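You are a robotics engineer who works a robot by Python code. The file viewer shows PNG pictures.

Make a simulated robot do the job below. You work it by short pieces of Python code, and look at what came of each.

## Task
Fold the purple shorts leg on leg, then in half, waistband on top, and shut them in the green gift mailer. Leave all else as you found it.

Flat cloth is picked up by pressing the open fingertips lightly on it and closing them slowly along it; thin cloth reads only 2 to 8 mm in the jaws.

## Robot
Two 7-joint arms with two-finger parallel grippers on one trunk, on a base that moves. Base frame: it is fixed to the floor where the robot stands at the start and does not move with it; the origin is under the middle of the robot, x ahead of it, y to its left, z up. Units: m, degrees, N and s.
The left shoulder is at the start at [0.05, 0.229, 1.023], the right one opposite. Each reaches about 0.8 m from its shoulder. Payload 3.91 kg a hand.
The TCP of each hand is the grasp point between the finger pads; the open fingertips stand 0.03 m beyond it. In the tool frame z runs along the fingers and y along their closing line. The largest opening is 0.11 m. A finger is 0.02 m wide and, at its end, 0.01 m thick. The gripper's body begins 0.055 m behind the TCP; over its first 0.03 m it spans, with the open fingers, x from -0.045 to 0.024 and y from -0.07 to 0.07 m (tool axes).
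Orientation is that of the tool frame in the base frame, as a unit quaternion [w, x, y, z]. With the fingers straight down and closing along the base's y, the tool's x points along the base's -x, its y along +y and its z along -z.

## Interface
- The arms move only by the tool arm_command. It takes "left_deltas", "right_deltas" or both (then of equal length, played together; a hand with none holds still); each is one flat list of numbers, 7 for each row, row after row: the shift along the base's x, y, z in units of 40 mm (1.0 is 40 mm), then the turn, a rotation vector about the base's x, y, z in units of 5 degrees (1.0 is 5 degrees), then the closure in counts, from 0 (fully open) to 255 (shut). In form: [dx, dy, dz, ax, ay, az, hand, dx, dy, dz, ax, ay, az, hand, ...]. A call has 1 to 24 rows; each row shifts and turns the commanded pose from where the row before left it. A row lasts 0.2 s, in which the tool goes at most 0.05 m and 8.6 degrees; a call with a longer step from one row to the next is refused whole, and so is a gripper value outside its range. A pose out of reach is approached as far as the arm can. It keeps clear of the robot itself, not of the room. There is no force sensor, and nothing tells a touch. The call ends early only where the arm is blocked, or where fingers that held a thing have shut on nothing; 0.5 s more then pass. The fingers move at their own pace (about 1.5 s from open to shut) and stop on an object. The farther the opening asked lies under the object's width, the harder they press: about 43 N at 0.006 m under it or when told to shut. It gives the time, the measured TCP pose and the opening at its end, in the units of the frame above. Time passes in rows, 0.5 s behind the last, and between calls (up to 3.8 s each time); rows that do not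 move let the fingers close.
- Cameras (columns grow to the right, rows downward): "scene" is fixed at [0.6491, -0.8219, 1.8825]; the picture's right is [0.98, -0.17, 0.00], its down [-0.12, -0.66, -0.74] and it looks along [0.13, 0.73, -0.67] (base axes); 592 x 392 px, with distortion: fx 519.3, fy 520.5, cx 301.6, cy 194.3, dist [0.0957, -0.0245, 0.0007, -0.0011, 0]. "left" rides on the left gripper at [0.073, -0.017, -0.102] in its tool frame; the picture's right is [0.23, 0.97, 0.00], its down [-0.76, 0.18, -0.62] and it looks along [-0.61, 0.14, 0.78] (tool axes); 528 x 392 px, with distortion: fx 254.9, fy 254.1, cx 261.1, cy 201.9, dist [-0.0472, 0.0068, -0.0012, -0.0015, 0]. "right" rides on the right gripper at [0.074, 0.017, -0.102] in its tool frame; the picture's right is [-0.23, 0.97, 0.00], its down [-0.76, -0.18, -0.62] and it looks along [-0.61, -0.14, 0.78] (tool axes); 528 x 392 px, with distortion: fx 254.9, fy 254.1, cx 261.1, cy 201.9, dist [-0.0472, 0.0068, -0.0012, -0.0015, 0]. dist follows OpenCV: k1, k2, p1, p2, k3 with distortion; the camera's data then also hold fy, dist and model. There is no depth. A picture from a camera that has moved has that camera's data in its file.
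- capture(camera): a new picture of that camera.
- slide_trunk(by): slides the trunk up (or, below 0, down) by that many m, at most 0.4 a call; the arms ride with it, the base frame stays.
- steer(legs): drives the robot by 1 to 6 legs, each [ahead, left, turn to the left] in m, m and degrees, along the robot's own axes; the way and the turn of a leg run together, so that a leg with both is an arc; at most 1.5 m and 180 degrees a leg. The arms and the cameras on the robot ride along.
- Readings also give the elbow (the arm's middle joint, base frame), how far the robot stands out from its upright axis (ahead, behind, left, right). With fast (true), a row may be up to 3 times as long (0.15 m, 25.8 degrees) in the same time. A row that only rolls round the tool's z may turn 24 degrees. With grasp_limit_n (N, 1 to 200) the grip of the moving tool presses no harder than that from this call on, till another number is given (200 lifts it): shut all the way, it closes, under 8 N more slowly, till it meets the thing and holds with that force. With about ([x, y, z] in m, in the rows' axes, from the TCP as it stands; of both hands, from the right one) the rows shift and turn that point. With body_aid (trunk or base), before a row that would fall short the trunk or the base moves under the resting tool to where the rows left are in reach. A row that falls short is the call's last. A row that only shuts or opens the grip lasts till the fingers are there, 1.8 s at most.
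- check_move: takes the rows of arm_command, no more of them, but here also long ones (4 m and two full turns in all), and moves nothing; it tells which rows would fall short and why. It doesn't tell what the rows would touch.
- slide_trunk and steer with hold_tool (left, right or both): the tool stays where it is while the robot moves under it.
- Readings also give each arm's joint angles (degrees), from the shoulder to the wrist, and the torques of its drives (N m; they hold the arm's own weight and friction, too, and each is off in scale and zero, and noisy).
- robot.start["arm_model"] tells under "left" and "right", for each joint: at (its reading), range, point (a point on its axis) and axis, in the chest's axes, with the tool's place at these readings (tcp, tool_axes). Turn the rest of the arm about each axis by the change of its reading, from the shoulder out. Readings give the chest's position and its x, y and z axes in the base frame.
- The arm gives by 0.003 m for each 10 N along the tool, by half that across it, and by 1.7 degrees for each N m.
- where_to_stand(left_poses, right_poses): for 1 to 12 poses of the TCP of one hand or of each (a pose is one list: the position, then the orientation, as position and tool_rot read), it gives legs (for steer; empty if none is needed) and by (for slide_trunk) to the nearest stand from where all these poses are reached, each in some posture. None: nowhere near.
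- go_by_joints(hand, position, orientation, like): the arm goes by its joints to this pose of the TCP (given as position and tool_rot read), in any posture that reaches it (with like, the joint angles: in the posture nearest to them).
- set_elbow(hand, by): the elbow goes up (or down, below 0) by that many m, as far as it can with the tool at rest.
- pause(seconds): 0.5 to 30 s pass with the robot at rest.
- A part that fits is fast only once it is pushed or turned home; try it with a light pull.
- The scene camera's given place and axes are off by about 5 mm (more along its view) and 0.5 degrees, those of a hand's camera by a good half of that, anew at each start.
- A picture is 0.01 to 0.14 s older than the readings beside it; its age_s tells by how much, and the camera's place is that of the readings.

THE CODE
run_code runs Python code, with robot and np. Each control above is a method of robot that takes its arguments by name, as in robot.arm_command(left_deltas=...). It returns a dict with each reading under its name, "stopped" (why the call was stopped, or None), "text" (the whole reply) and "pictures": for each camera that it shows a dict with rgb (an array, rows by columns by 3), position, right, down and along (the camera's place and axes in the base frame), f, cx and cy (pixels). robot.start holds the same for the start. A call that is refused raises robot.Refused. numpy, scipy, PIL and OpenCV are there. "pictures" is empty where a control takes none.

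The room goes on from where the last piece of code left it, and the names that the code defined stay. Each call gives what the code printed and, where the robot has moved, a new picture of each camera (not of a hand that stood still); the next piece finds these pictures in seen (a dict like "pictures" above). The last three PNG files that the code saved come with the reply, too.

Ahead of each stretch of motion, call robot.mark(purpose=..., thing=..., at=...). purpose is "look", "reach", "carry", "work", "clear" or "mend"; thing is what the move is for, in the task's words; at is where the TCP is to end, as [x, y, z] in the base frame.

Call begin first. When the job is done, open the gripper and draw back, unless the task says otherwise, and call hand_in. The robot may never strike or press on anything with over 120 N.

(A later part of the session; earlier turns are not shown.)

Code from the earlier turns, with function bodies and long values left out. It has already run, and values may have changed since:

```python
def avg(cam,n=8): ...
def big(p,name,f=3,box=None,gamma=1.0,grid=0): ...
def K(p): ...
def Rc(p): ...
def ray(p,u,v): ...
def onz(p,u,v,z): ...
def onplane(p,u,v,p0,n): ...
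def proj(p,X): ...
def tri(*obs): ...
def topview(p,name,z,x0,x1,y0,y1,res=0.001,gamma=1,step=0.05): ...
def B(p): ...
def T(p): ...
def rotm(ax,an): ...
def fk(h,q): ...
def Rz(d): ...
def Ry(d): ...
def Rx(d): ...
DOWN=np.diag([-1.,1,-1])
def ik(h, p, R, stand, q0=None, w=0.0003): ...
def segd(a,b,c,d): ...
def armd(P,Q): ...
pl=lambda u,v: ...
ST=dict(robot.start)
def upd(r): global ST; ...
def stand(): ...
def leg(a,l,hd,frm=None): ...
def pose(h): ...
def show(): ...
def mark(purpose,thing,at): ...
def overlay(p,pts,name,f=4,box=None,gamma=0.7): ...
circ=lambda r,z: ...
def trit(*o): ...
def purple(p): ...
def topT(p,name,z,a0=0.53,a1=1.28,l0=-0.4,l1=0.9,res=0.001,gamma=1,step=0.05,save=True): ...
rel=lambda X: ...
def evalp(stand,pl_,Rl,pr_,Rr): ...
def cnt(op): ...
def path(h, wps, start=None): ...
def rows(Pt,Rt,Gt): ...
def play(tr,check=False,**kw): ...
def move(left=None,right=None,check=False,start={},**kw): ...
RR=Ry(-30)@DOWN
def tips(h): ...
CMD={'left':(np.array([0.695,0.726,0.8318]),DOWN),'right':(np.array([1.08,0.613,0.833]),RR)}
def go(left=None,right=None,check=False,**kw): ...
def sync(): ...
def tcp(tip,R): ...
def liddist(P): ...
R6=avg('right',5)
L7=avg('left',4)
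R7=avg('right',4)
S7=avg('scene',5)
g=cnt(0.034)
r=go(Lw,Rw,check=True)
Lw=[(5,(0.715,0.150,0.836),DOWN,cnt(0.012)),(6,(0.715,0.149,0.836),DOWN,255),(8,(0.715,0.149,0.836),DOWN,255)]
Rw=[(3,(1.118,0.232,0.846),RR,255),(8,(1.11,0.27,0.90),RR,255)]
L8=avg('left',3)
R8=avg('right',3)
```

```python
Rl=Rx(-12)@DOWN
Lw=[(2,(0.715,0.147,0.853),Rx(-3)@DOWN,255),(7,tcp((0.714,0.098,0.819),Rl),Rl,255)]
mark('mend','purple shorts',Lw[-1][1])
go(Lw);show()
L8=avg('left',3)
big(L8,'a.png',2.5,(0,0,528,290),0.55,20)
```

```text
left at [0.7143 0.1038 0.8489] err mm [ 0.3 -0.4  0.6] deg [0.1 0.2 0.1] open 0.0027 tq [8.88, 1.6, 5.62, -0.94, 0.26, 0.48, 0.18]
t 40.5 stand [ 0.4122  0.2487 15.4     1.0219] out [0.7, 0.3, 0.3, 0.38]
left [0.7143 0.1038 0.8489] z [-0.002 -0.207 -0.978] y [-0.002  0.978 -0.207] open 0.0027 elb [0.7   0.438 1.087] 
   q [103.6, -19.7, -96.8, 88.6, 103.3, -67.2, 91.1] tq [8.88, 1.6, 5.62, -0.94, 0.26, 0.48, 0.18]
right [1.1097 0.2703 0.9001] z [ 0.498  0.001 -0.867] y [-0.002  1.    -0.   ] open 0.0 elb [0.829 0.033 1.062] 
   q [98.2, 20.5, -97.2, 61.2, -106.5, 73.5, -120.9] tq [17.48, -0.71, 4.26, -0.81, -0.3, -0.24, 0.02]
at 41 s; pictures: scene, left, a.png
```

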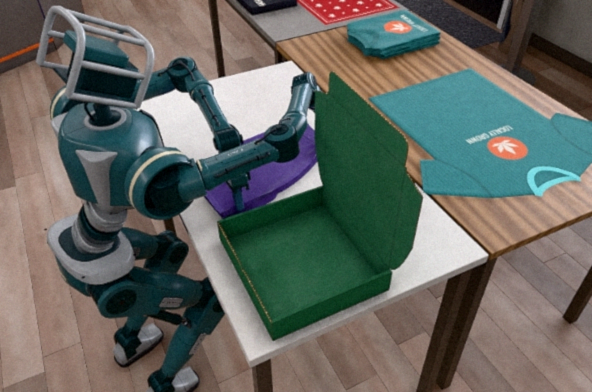

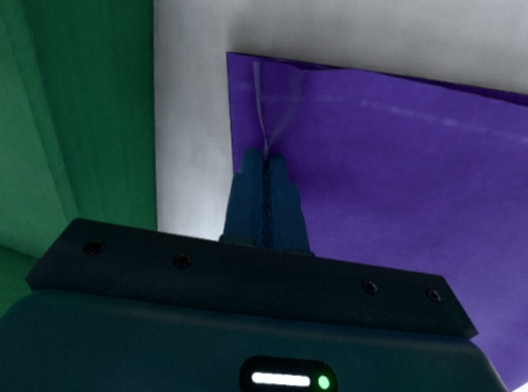

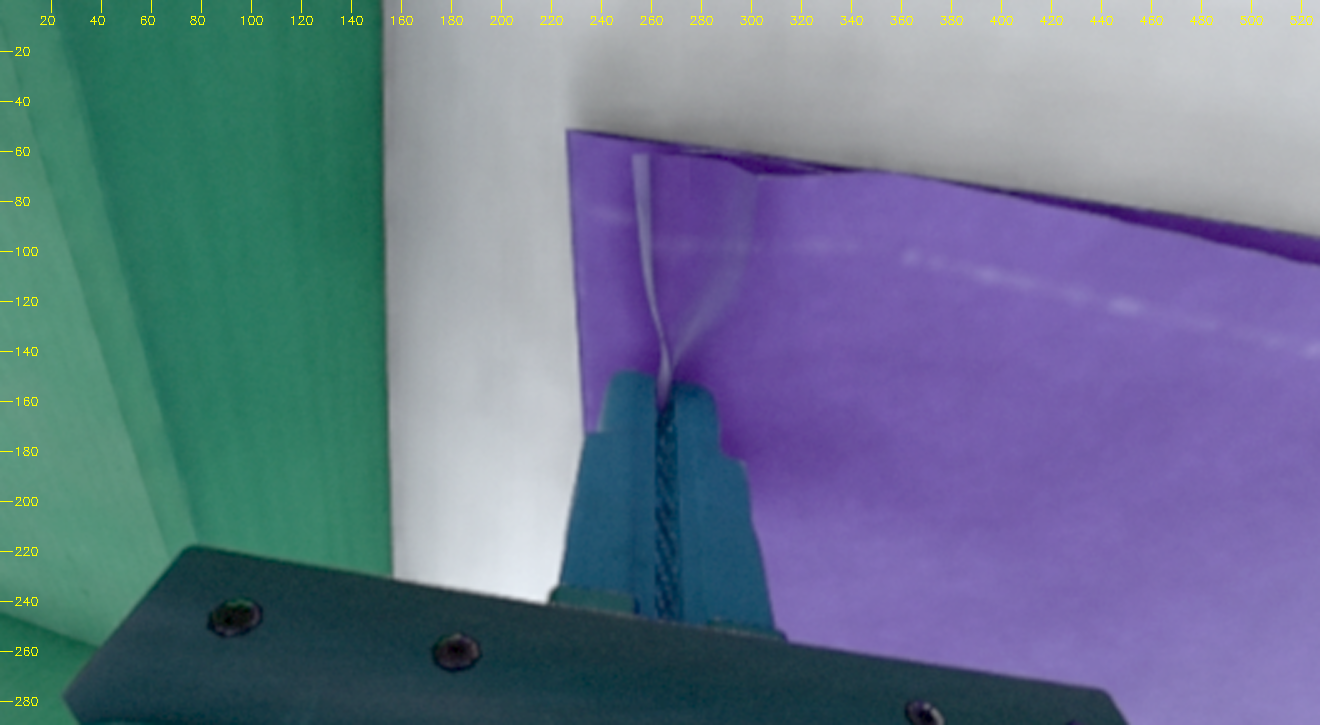

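```python
g=cnt(0.04)
p0=CMD['left'][0]
Lw=[(3,p0+[0,0,0.002],Rl,g),(6,(0.716,0.125,0.895),Rl,g),(12,(0.76,0.30,0.98),DOWN,cnt(0.06))]
mark('clear','purple shorts',Lw[-1][1])
go(Lw);show()
L9=avg('left',3);S9=avg('scene',5);R9=avg('right',3)
big(L9,'a.png',2.5,(0,0,528,290),0.55,20);topT(S9,'b.png',0.81,0.6,1.2,0.0,0.55,0.0006,0.6);topT(L9,'c.png',0.81,0.6,1.2,0.0,0.55,0.0006,0.6)
```

```text
left at [0.7603 0.3002 0.9801] err mm [0.3 0.2 0.1] deg [0.  0.1 0. ] open 0.0603 tq [11.21, 0.98, 4.67, -2.32, 0.2, -0.17, 0.22]
t 43.9 stand [ 0.4123  0.2487 15.4     1.0233] out [0.7, 0.3, 0.3, 0.38]
left [0.7603 0.3002 0.9801] z [-0.002  0.    -1.   ] y [-0.  1.  0.] open 0.0603 elb [0.664 0.584 1.152] 
   q [114.6, 8.7, -88.3, 98.0, 114.9, -91.8, 74.6] tq [11.21, 0.98, 4.67, -2.32, 0.2, -0.17, 0.22]
right [1.1097 0.2699 0.8999] z [ 0.498  0.003 -0.867] y [-0.002  1.     0.002] open 0.0 elb [0.83  0.033 1.063] 
   q [98.1, 20.6, -97.2, 61.2, -106.6, 73.4, -120.8] tq [17.42, -0.94, 4.01, -0.83, -0.29, -0.23, -0.05]
at 44 s; pictures: scene, left, a.png, b.png, c.png
```

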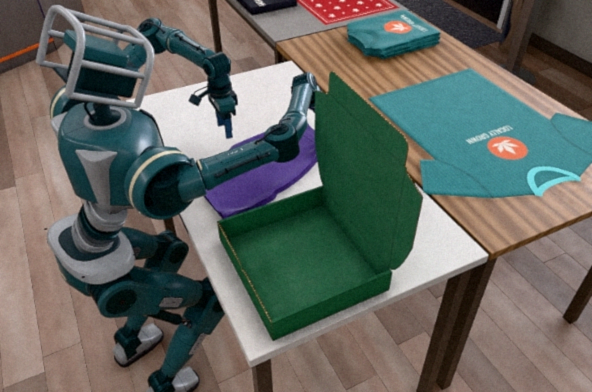

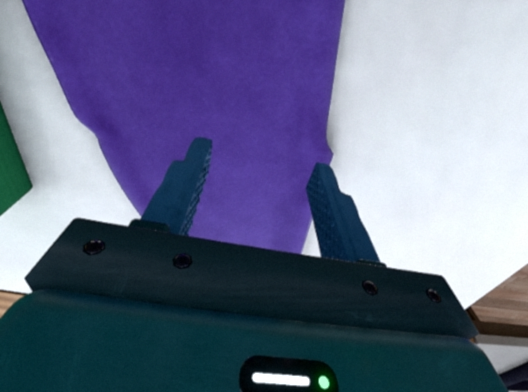

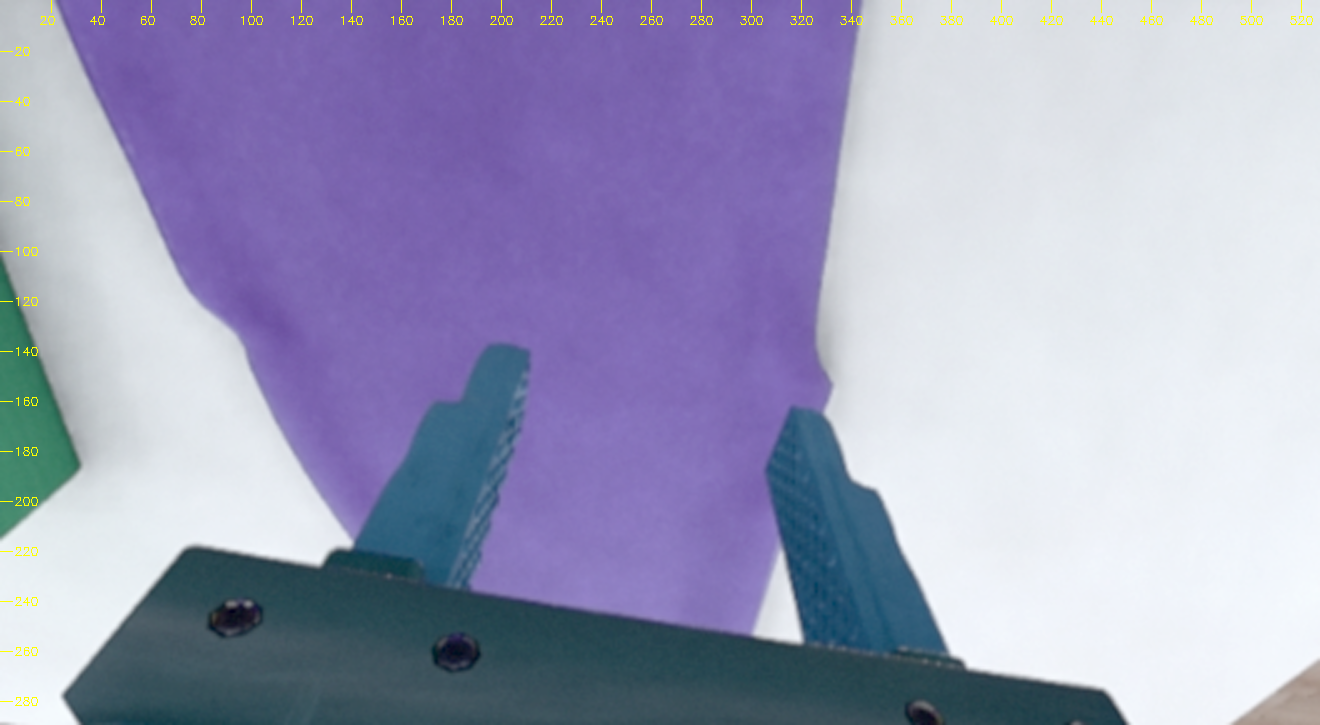

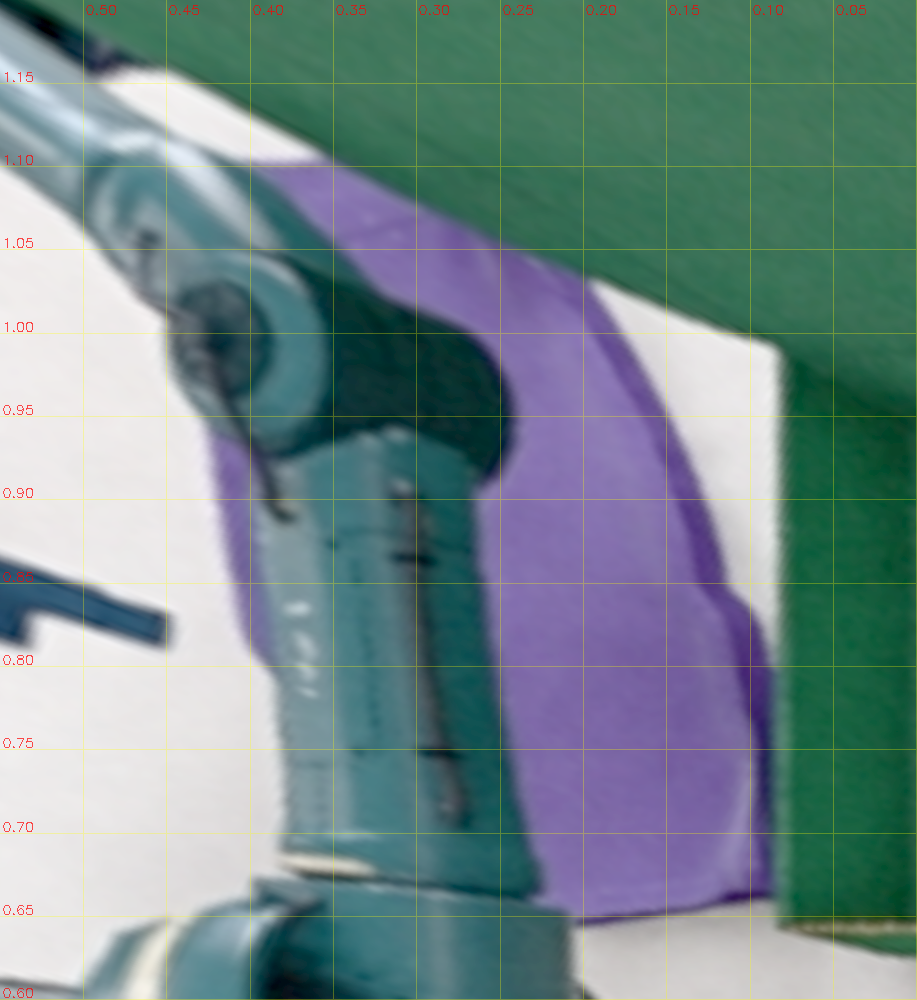

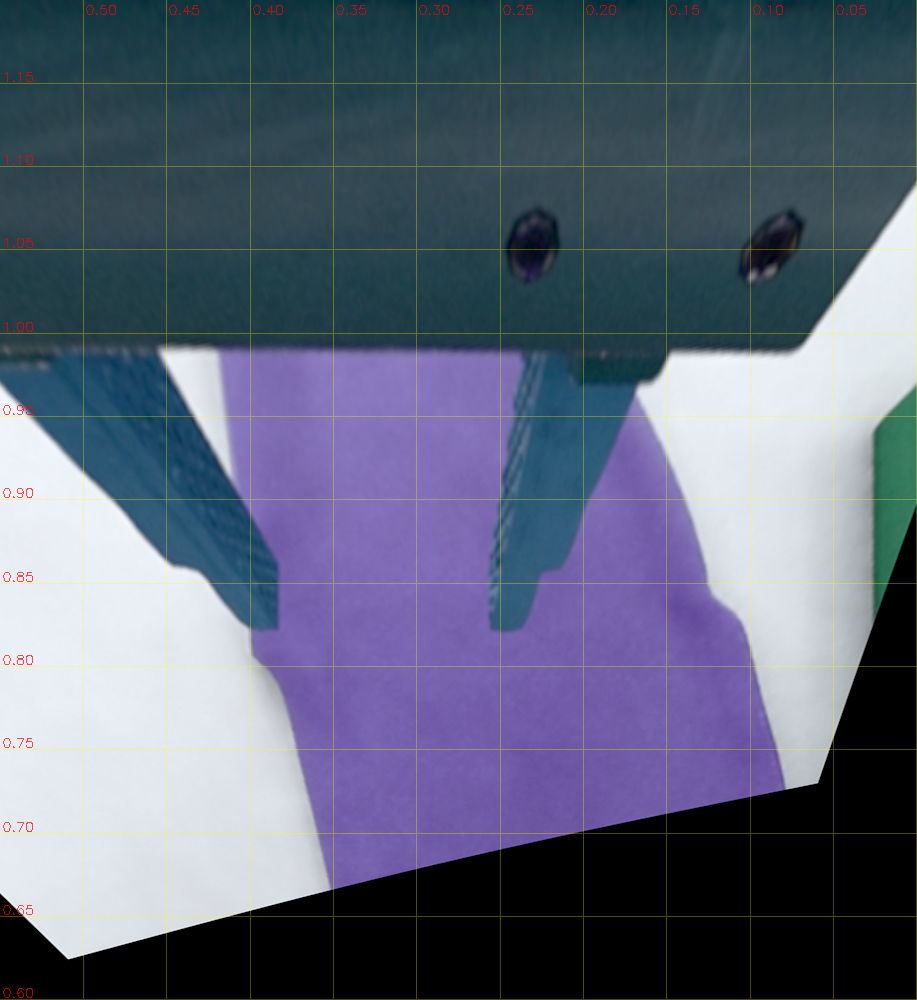

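```python
topT(R9,'a.png',0.81,0.95,1.2,0.15,0.55,0.0004,0.55,0.025)
big(R9,'b.png',2.5,(0,0,528,200),0.55,20)
st=stand()
for tl,yl in[(35,-5),(40,-5),(45,-5)]:
    R_=Rz(yl)@Ry(-tl)@DOWN
    q,e,P=ik('left',tcp((1.09,0.42,0.805),R_),R_,st,ST['left_joint angles']);print(tl,q.round(),e)
```

```text
35 [  94.    3. -107.   51.   85.  -49.   34.] 4.6270172723514516e-05
40 [  94.    6. -109.   58.   77.  -43.   43.] 3.229124580574718e-05
45 [  94.    8. -110.   63.   67.  -40.   52.] 4.043971330299622e-05
at 44 s; pictures: a.png, b.png
```

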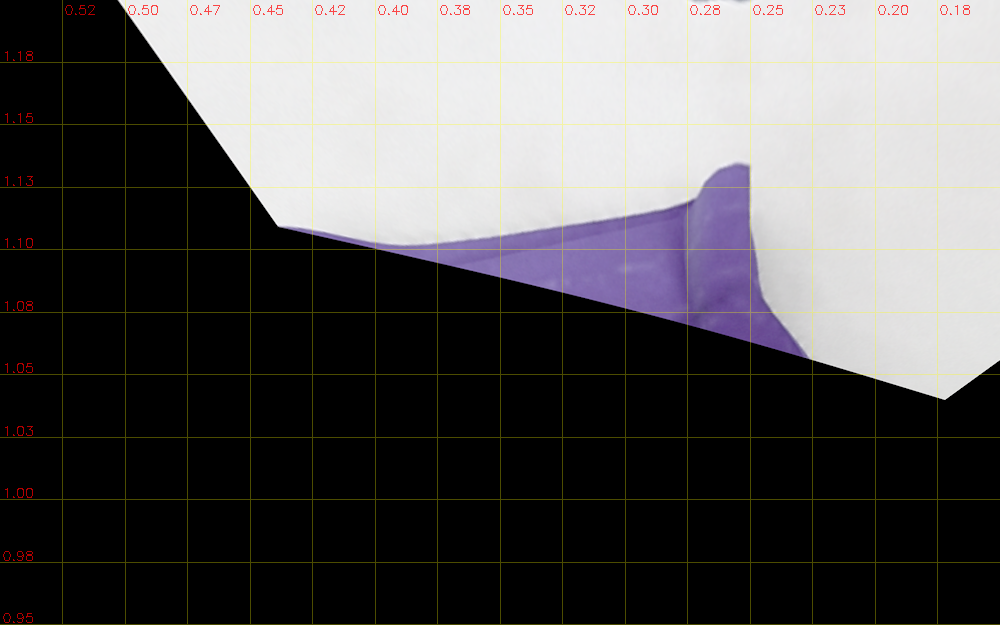

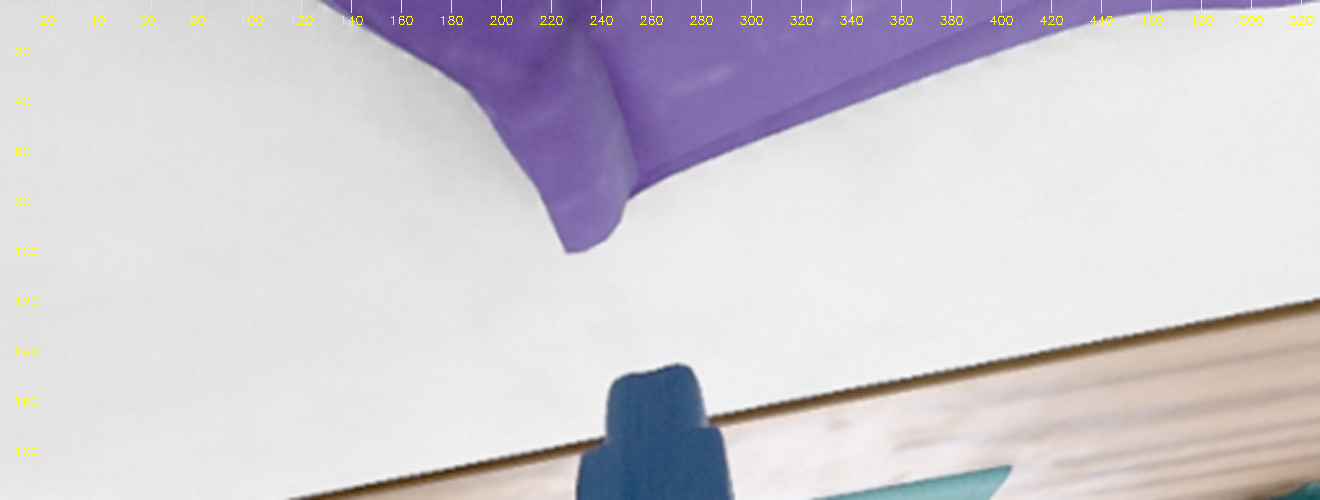

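```python
def Rh(yaw,roll,tilt): return Rz(yaw)@Rx(roll)@Ry(-tilt)@DOWN
def low(c,R): return np.array(c,float)-R@np.array([0.01,0,0.03])
def hand_pts(p,R,op=0.05):
    pts=[[x,y,z] for x in(-0.045,0,0.024) for y in np.linspace(-0.07,0.07,5) for z in(-0.055,-0.07,-0.085)]
    pts+=[[0.073+x,y,-0.102+z] for x in(-.02,.02) for y in(-0.037,0.037) for z in(-.02,.02)]
    return np.array(pts)@R.T+p
def handd(a,b): 
    A=hand_pts(*a);Bb=hand_pts(*b);return np.linalg.norm(A[:,None]-Bb[None],axis=2).min()
def report(pl_,Rl,pr_,Rr,st=None):
    st=st or stand()
    ql,el,PL=ik('left',pl_,Rl,st,ST['left_joint angles']);qr,er,PR=ik('right',pr_,Rr,st,ST['right_joint angles'])
    print(ql.round(),round(el,4),qr.round(),round(er,4),'arm',round(armd(PL,PR),3),'hand',round(handd((pl_,Rl),(pr_,Rr)),3),'lid',round(liddist(PR),3),PR[3].round(2),PL[3].round(2))
RL0=Rh(-12,-6,35);RR0=Rh(10,6,30);RL1=Rh(-12,-13,35);RR1=Rh(10,11,30)
report(low((1.073,0.424,0.805),RL0),RL0,low((1.10,0.266,0.808),RR0),RR0)
report(low((1.077,0.403,0.805),RL1),RL1,low((1.096,0.288,0.808),RR1),RR1)
g=cnt(0.052)
Lw=[(7,(0.95,0.43,0.93),Rh(-8,-4,22),g),(12,low((1.073,0.426,0.84),RL0),RL0,g)]
Rw=[(7,(1.10,0.266,0.895),Rh(5,3,30),g),(12,low((1.10,0.266,0.843),RR0),RR0,g)]
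go(Lw,Rw,check=True);
```

```text
[  91.    9. -100.   53.   91.  -48.   21.] 0.0001 [  92.   29.  -97.   72. -107.   61. -125.] 0.0 arm 0.17 hand 0.05 lid 0.052 [ 0.83 -0.01  1.03] [0.69 0.59 1.03]
[ 89.   7. -96.  49.  96. -48.  17.] 0.0001 [  90.   29.  -95.   71. -106.   59. -123.] 0.0 arm 0.132 hand 0.029 lid 0.054 [ 0.83 -0.01  1.02] [0.69 0.58 1.01]
left_deltas max step 0.041227680576565034 3.352436111242831
right_deltas max step 0.005826216331671615 1.166092405213459
every row is in reach
at 44 s; pictures: scene
```

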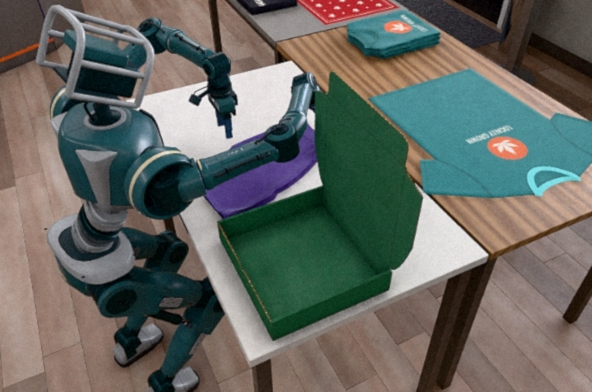

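```python
mark('reach','purple shorts waistband',low((1.073,0.424,0.805),RL0))
go(Lw,Rw);show()
L10=avg('left',3);R10=avg('right',3)
big(L10,'a.png',2.5,(0,0,528,290),0.55,20);big(R10,'b.png',2.5,(0,0,528,290),0.55,20)
topT(L10,'c.png',0.81,0.95,1.2,0.15,0.55,0.0004,0.55,0.025)
```

```text
left at [1.0652 0.4305 0.8702] err mm [ 0.3 -0.4  0.1] deg [ 0.   0.4 -0.1] open 0.0537 tq [15.84, 0.04, 4.25, 0.12, 0.0, 0.61, 0.19]
right at [1.0943 0.2619 0.8735] err mm [-0.   0.2 -0.3] deg [ 0.2 -0.2  0.1] open 0.0522 tq [16.27, -0.37, 5.39, -0.06, -0.28, -0.44, -0.03]
t 46.8 stand [ 0.4122  0.2487 15.4     1.0222] out [0.72, 0.3, 0.32, 0.43]
left [1.0652 0.4305 0.8702] z [ 0.537 -0.204 -0.818] y [ 0.208  0.972 -0.106] open 0.0537 elb [0.689 0.594 1.03 ] 
   q [91.6, 9.2, -92.8, 53.1, 87.3, -54.2, 20.1] tq [15.84, 0.04, 4.25, 0.12, 0.0, 0.61, 0.19]
right [1.0943 0.2619 0.8735] z [ 0.479  0.18  -0.859] y [-0.176  0.979  0.107] open 0.0522 elb [ 0.826 -0.015  1.043] 
   q [94.6, 29.7, -95.1, 72.2, -105.4, 64.5, -126.0] tq [16.27, -0.37, 5.39, -0.06, -0.28, -0.44, -0.03]
at 47 s; pictures: scene, right, left, a.png, b.png, c.png
```

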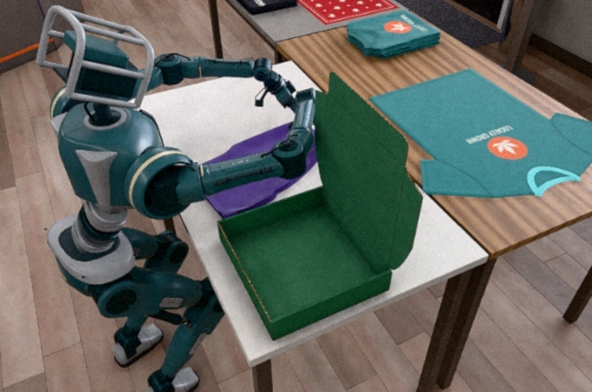

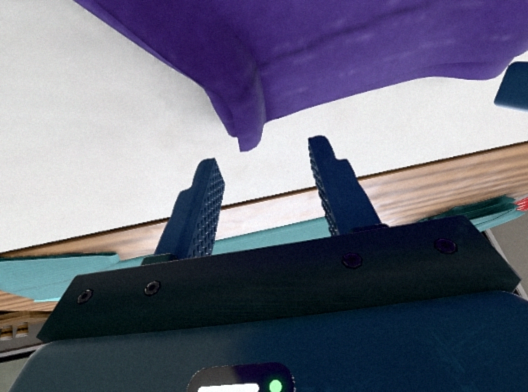

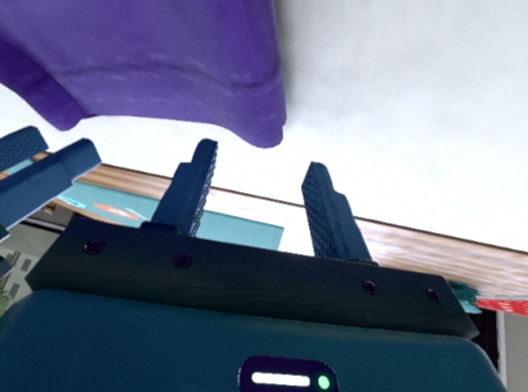

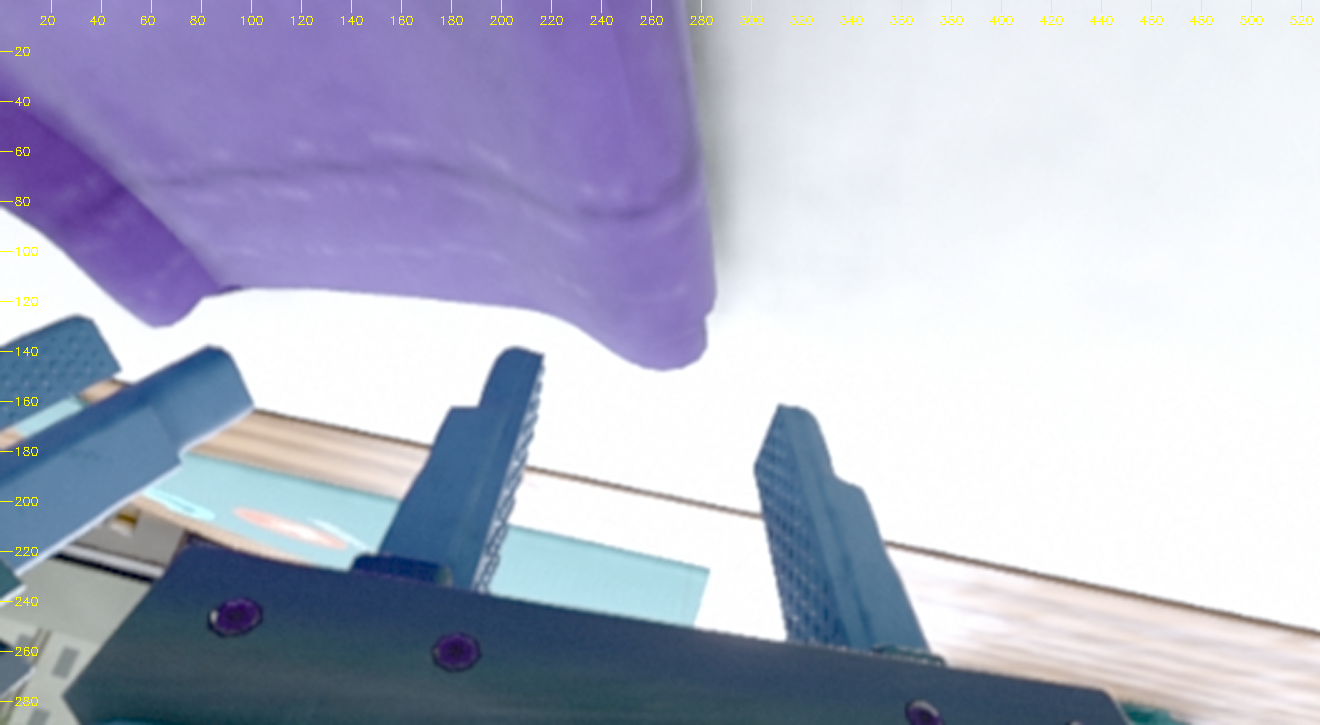

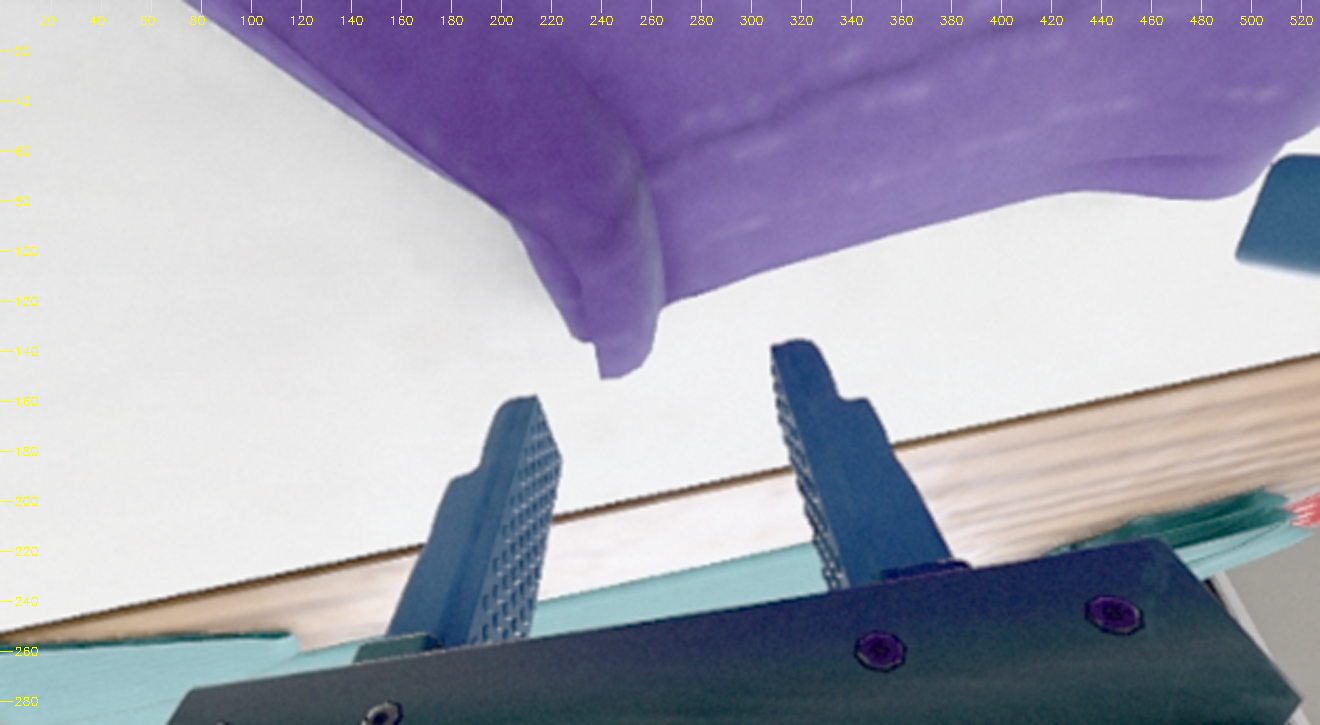

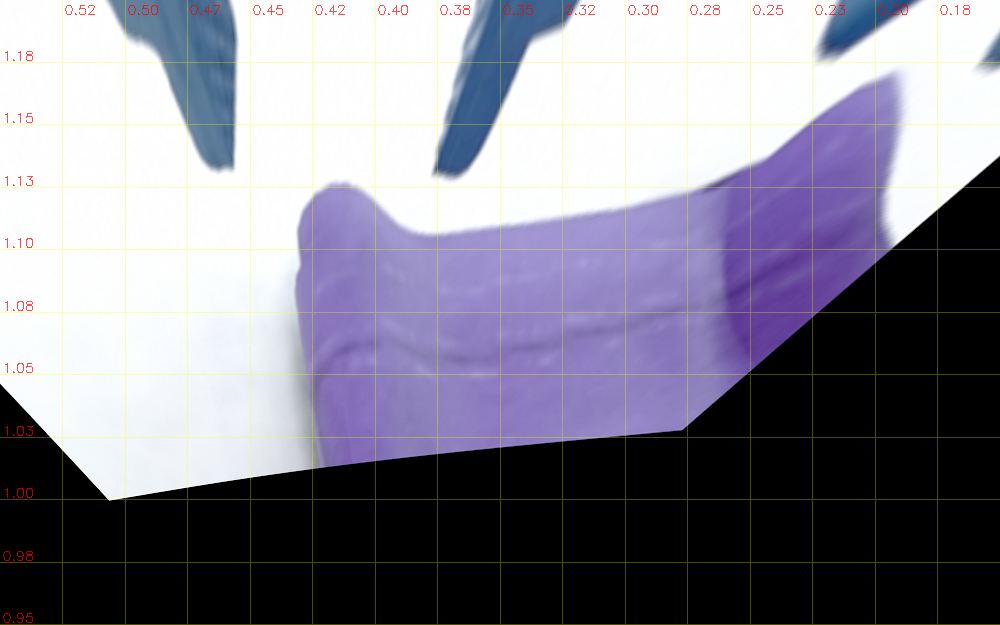

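```python
gl=cnt(0.05);gr=cnt(0.052)
cl=np.array([1.078,0.413,0.8055]);cr=np.array([1.103,0.268,0.8065])
go([(3,low(cl+[0,0.002,0.016],RL0),RL0,gl),(7,low(cl,RL0),RL0,gl)],[(3,low(cr+[0,0,0.016],RR0),RR0,gr),(7,low(cr,RR0),RR0,gr)]);
```

```text
left at [1.0699 0.418  0.837 ] err mm [0.1 0.  1.4] deg [-0.1 -0.1 -0.1] open 0.0507 tq [14.82, -0.86, 3.71, 0.76, 0.09, 0.43, 0.2]
right at [1.0973 0.2631 0.8393] err mm [-0.1 -0.6  2. ] deg [ 0.3 -0.4  0. ] open 0.0522 tq [14.91, -0.32, 3.93, 0.49, 0.06, -0.19, 0.05]
at 49 s; pictures: scene, right, left
```

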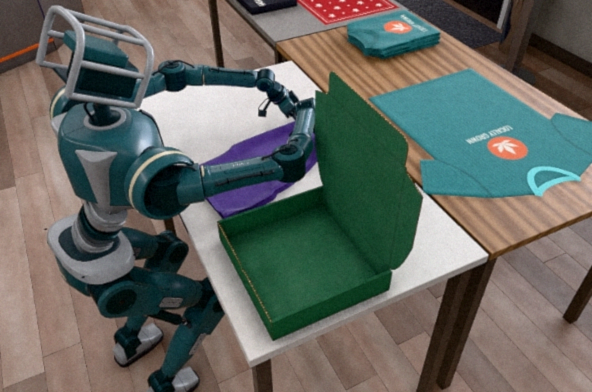

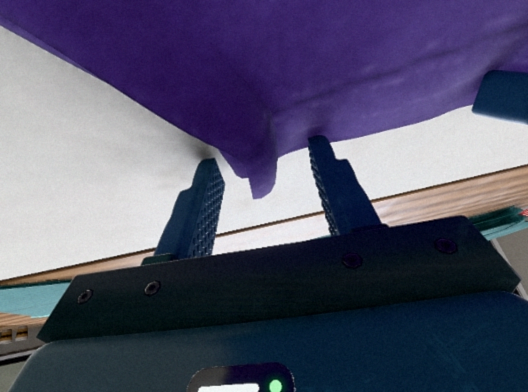

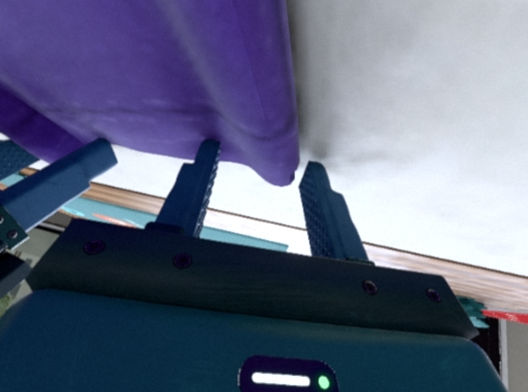

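```python
def pinch_wps(c0,yaw,tilt,w0,side,rolls,ws,idx,slip=0.0,dz=0.0):
    # side=+1: the inner finger is on the tool's +y side (right hand); it stays where it is
    R0=Rh(yaw,rolls[0],tilt);inner=np.array(c0)+side*R0[:,1]*w0/2;out=[]
    for k,(i,w,r) in enumerate(zip(idx,ws,rolls[1:])):
        R=Rh(yaw,r,tilt);f=(w0-w)/w0
        c=inner-side*R[:,1]*(max(w,0.005)/2+slip*f)+[0,0,dz*f]
        out.append((i,low(c,R),R,cnt(w) if w>0 else 255))
    return out
Lw=pinch_wps(cl,-12,35,0.05,-1,[-6,-8,-11,-13,-13,-13],[0.038,0.026,0.013,0,0],[2,4,6,8,10],slip=0.008)
Rw=pinch_wps(cr,10,30,0.052,+1,[6,8,11,12,12,12],[0.04,0.027,0.013,0,0],[2,4,6,8,10],slip=0.002)
report(Lw[-1][1],Lw[-1][2],Rw[-1][1],Rw[-1][2]);print(Lw[-1][1],Rw[-1][1])
go(Lw,Rw);
L11=avg('left',3);R11=avg('right',3)
big(L11,'a.png',3,(60,0,460,290),0.55,20);big(R11,'b.png',3,(60,0,460,290),0.55,20)
```

```text
[ 86.   7. -90.  50.  89. -50.  19.] 0.0 [  90.   28.  -94.   70. -106.   58. -124.] 0.0 arm 0.128 hand 0.027 lid 0.052 [ 0.83 -0.01  1.02] [0.69 0.58 1.  ]
[1.0676 0.4072 0.8353] [1.0941 0.2817 0.8386]
left at [1.0676 0.4076 0.8381] err mm [0.1 0.4 2.8] deg [-0.2 -0.  -0. ] open 0.0072 tq [13.05, -1.2, 2.49, 1.13, 0.26, 0.0, 0.17]
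right at [1.0942 0.28   0.8407] err mm [ 0.  -1.7  2.1] deg [ 0.3 -0.1  0.2] open 0.0069 tq [15.25, -1.39, 4.17, -0.01, 0.09, -0.3, -0.08]
at 51 s; pictures: scene, right, left, a.png, b.png
```

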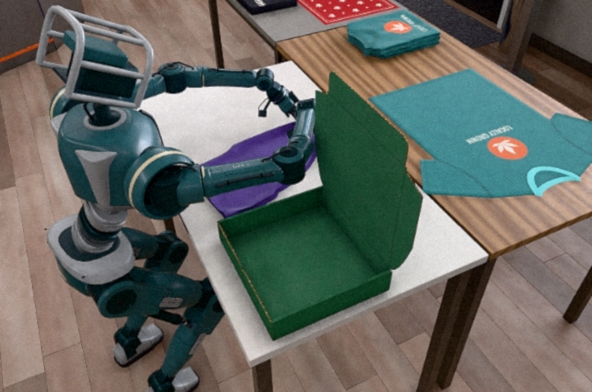

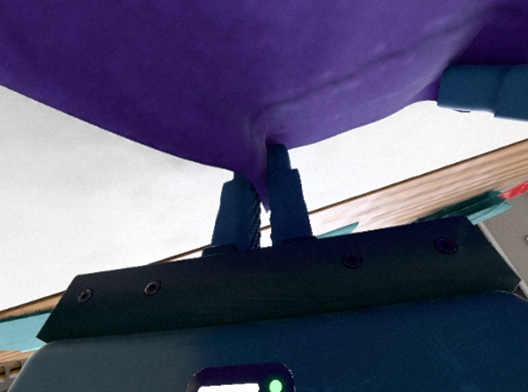

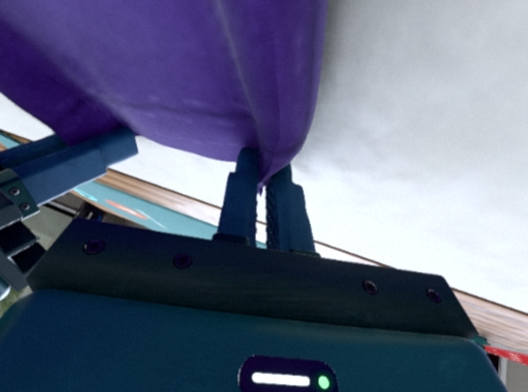

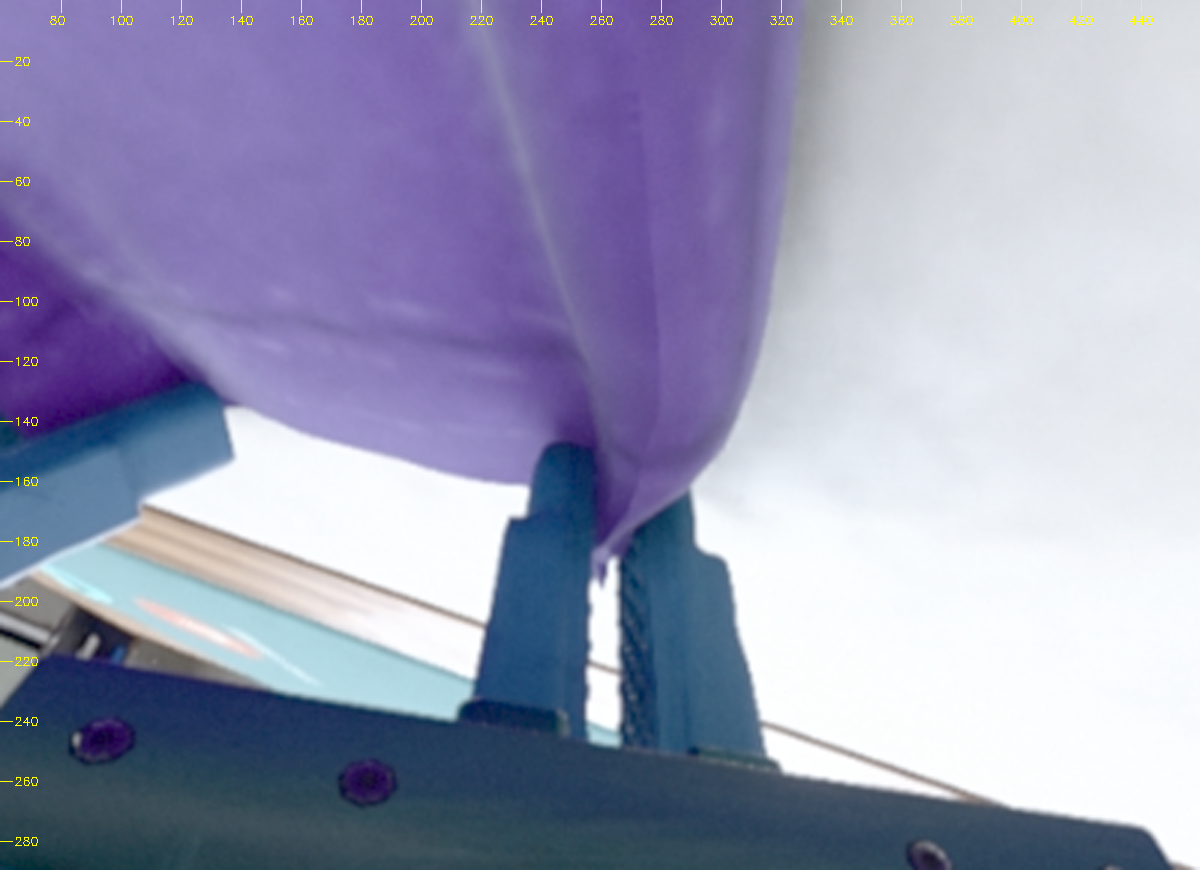

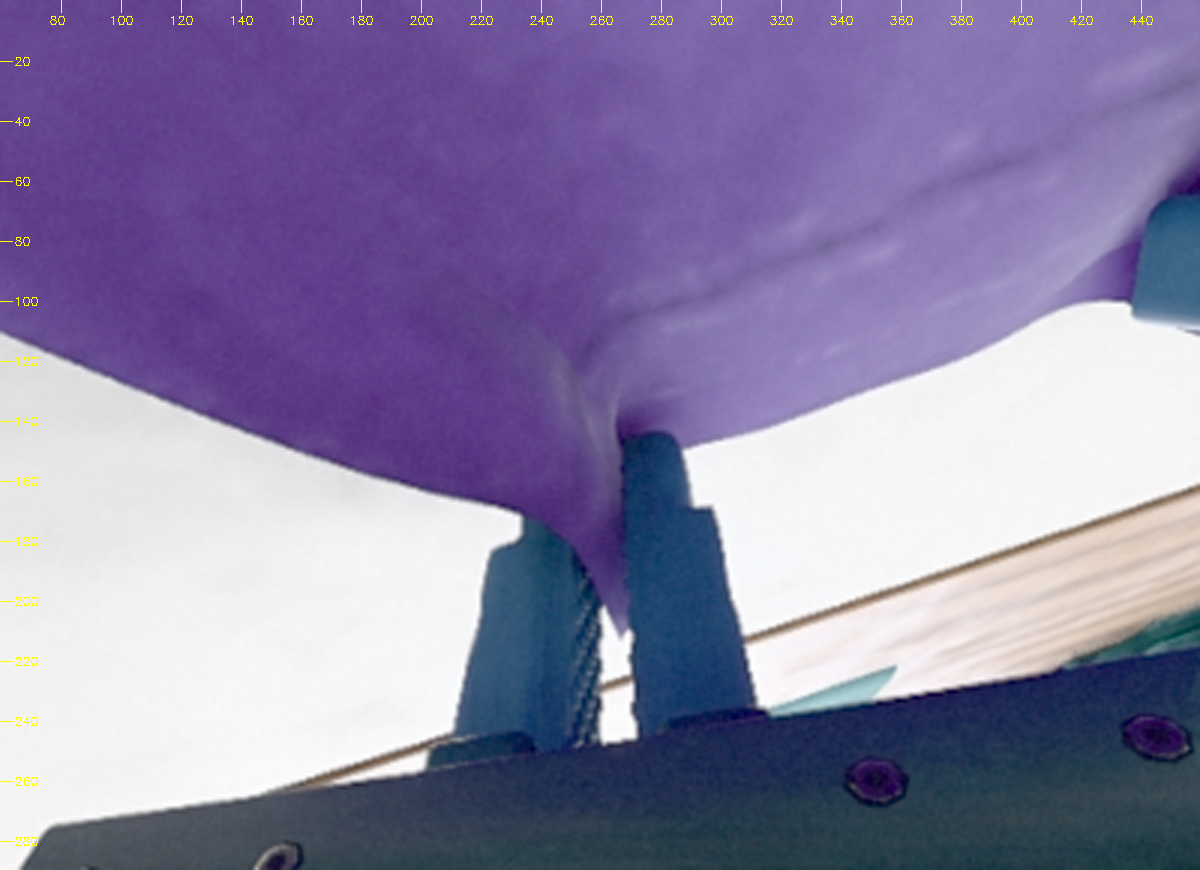

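```python
PS=np.radians(7.6);uh=np.array([np.cos(PS),np.sin(PS),0]);vh=np.array([-np.sin(PS),np.cos(PS),0]);zh=np.array([0,0,1.])
C0={h:(CMD[h][0]+CMD[h][1]@np.array([0.01,0,0.03]),CMD[h][1]) for h in CMD}
C0={h:(np.array([*C0[h][0][:2],0.808]),C0[h][1]) for h in C0};print(C0['left'][0],C0['right'][0])
def fw(h,i,u,z,d,g=255,v=0):
    R=rotm(vh,-np.radians(d))@C0[h][1];return (i,low(C0[h][0]+u*uh+z*zh+v*vh,R),R,g)
st=stand();st2=(st[0]-0.2*uh[0],st[1]-0.2*uh[1],st[2],st[3])
for s_,u,z,d in[(st,-0.12,0.16,6),(st2,-0.32,0.16,6),(st2,-0.44,0.025,18)]:
    a=fw('left',1,u,z,d);b=fw('right',1,u,z,d);report(a[1],a[2],b[1],b[2],s_)
W={h:[fw(h,2,-0.005,0.025,0),fw(h,5,-0.045,0.10,3),fw(h,8,-0.12,0.16,6)] for h in CMD}
r=go(W['left'],W['right'],check=True)
if 'every row is in reach' in r['text']:
    mark('work','purple shorts waistband',W['left'][-1][1])
    go(W['left'],W['right']);show()
    big(avg('scene',3),'a.png',5,(160,20,380,220),0.7)
```

```text
[1.075  0.3987 0.808 ] [1.0993 0.2891 0.808 ]
[102.  26. -85.  93.  81. -62.  48.] 0.0 [ 107.   40.  -88.  104. -105.   77. -106.] 0.0 arm 0.128 hand 0.028 lid 0.115 [ 0.8  -0.07  1.09] [0.64 0.67 1.09]
[102.  26. -85.  93.  81. -62.  48.] 0.0 [ 107.   40.  -88.  104. -105.   77. -106.] 0.0 arm 0.128 hand 0.028 lid 0.244 [ 0.6  -0.1   1.09] [0.44 0.64 1.09]
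[ 69.  36. -79. 131.  31. -71.  69.] 0.0001 [  83.   45.  -92.  140. -148.   87.  -77.] 0.0001 arm 0.128 hand 0.028 lid 0.35 [ 0.6  -0.12  0.99] [0.39 0.68 0.93]
left_deltas max step 0.034917706297062985 1.0000000000000067
right_deltas max step 0.034929725951319684 1.0000000000000013
every row is in reach
left at [0.9461 0.3906 0.9964] err mm [ 0.5 -0.3 -0.3] deg [ 0.1 -0.1  0. ] open 0.0069 tq [12.92, -0.41, 5.63, -1.61, -0.1, 0.51, 0.13]
right at [0.9717 0.2642 0.9972] err mm [-0.4 -1.2 -0.3] deg [ 0.3 -0.  -0.2] open 0.0066 tq [13.4, -1.93, 5.74, -1.59, -0.27, -0.3, -0.07]
t 52.7 stand [ 0.4122  0.2487 15.4     1.0226] out [0.58, 0.3, 0.4, 0.48]
left [0.9461 0.3906 0.9964] z [ 0.604 -0.287 -0.743] y [ 0.224  0.956 -0.188] open 0.0069 elb [0.636 0.671 1.1  ] 
   q [105.5, 25.9, -89.5, 93.3, 83.4, -59.4, 48.4] tq [12.92, -0.41, 5.63, -1.61, -0.1, 0.51, 0.13]
right [0.9717 0.2642 0.9972] z [ 0.548  0.278 -0.789] y [-0.188  0.96   0.208] open 0.0066 elb [ 0.797 -0.077  1.101] 
   q [108.4, 40.9, -90.2, 104.5, -104.0, 75.2, -105.1] tq [13.4, -1.93, 5.74, -1.59, -0.27, -0.3, -0.07]
at 53 s; pictures: scene, right, left, a.png
```

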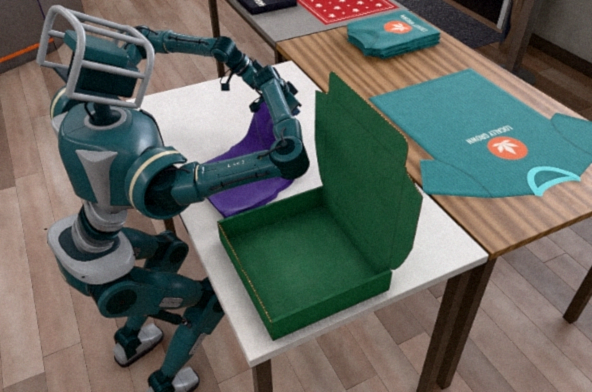

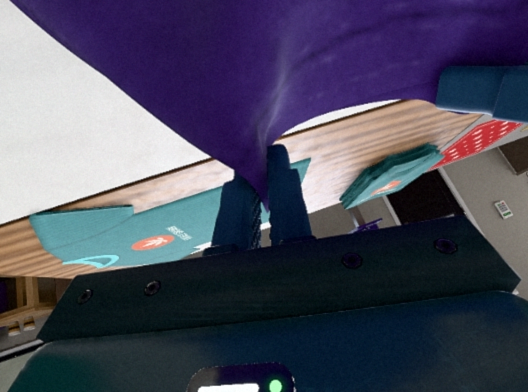

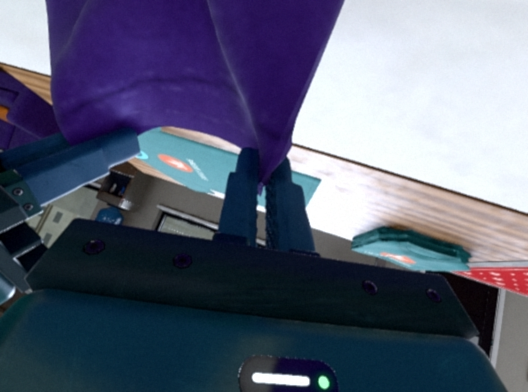

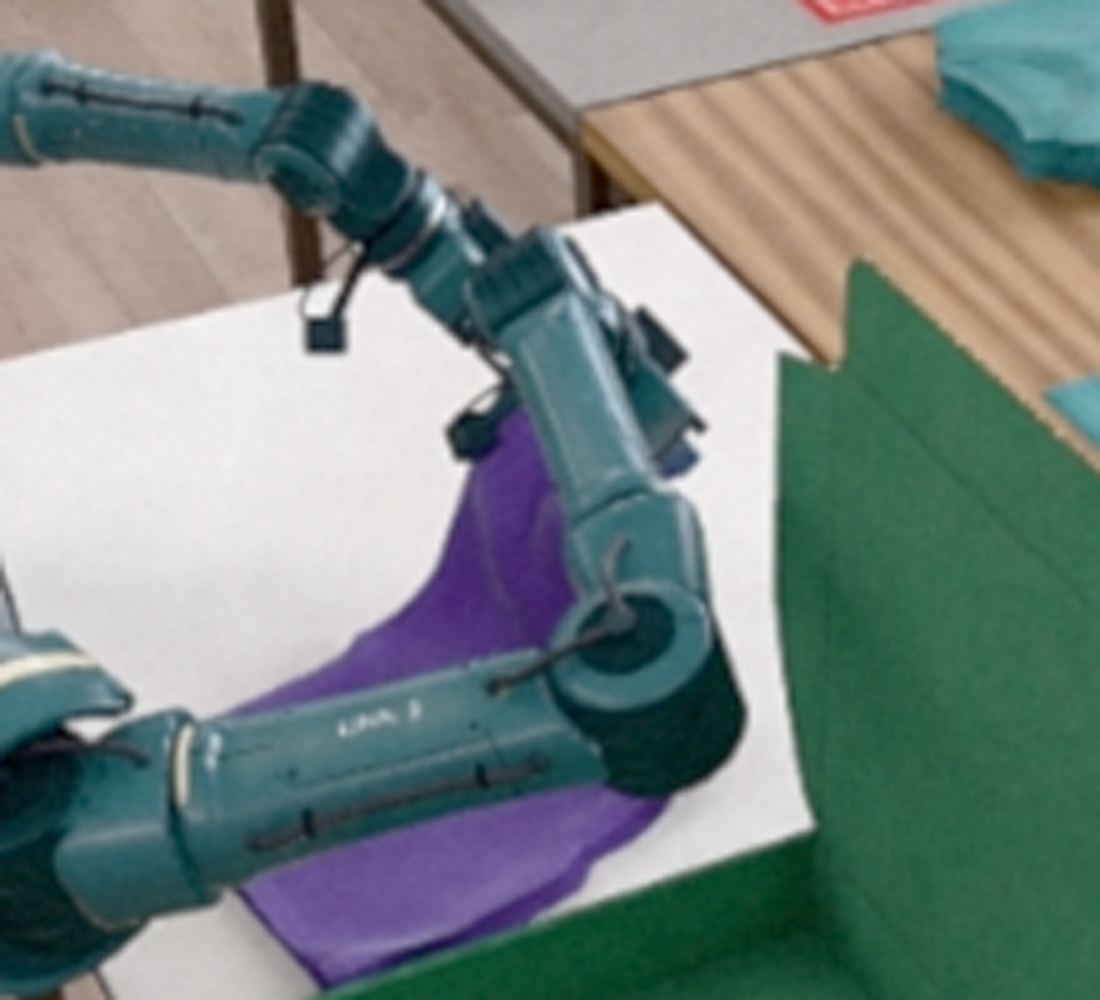

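```python
s=stand()
mark('work','purple shorts waistband',fw('left',1,-0.34,0.16,6)[1])
upd(robot.steer(legs=[leg(s[0]-0.22*uh[0],s[1]-0.22*uh[1],s[2])]));show();sync()
S12=avg('scene',4)
big(S12,'a.png',6,(140,40,340,230),0.7,10)
```

```text
t 54.7 stand [ 0.1943  0.2213 15.4     1.0229] out [0.58, 0.3, 0.4, 0.48]
left [0.7255 0.3604 0.9971] z [ 0.603 -0.29  -0.743] y [ 0.227  0.956 -0.189] open 0.0069 elb [0.416 0.642 1.1  ] 
   q [105.5, 26.0, -89.5, 93.3, 83.6, -59.5, 48.3] tq [13.38, -0.53, 5.43, -1.12, -0.17, 0.52, 0.17]
right [0.7518 0.2348 0.9969] z [ 0.546  0.276 -0.791] y [-0.185  0.961  0.207] open 0.0066 elb [ 0.577 -0.106  1.101] 
   q [108.3, 40.9, -90.2, 104.3, -104.0, 75.2, -105.3] tq [13.8, -1.32, 5.55, -1.34, -0.42, -0.29, -0.02]
at 55 s; pictures: scene, right, left, a.png
```

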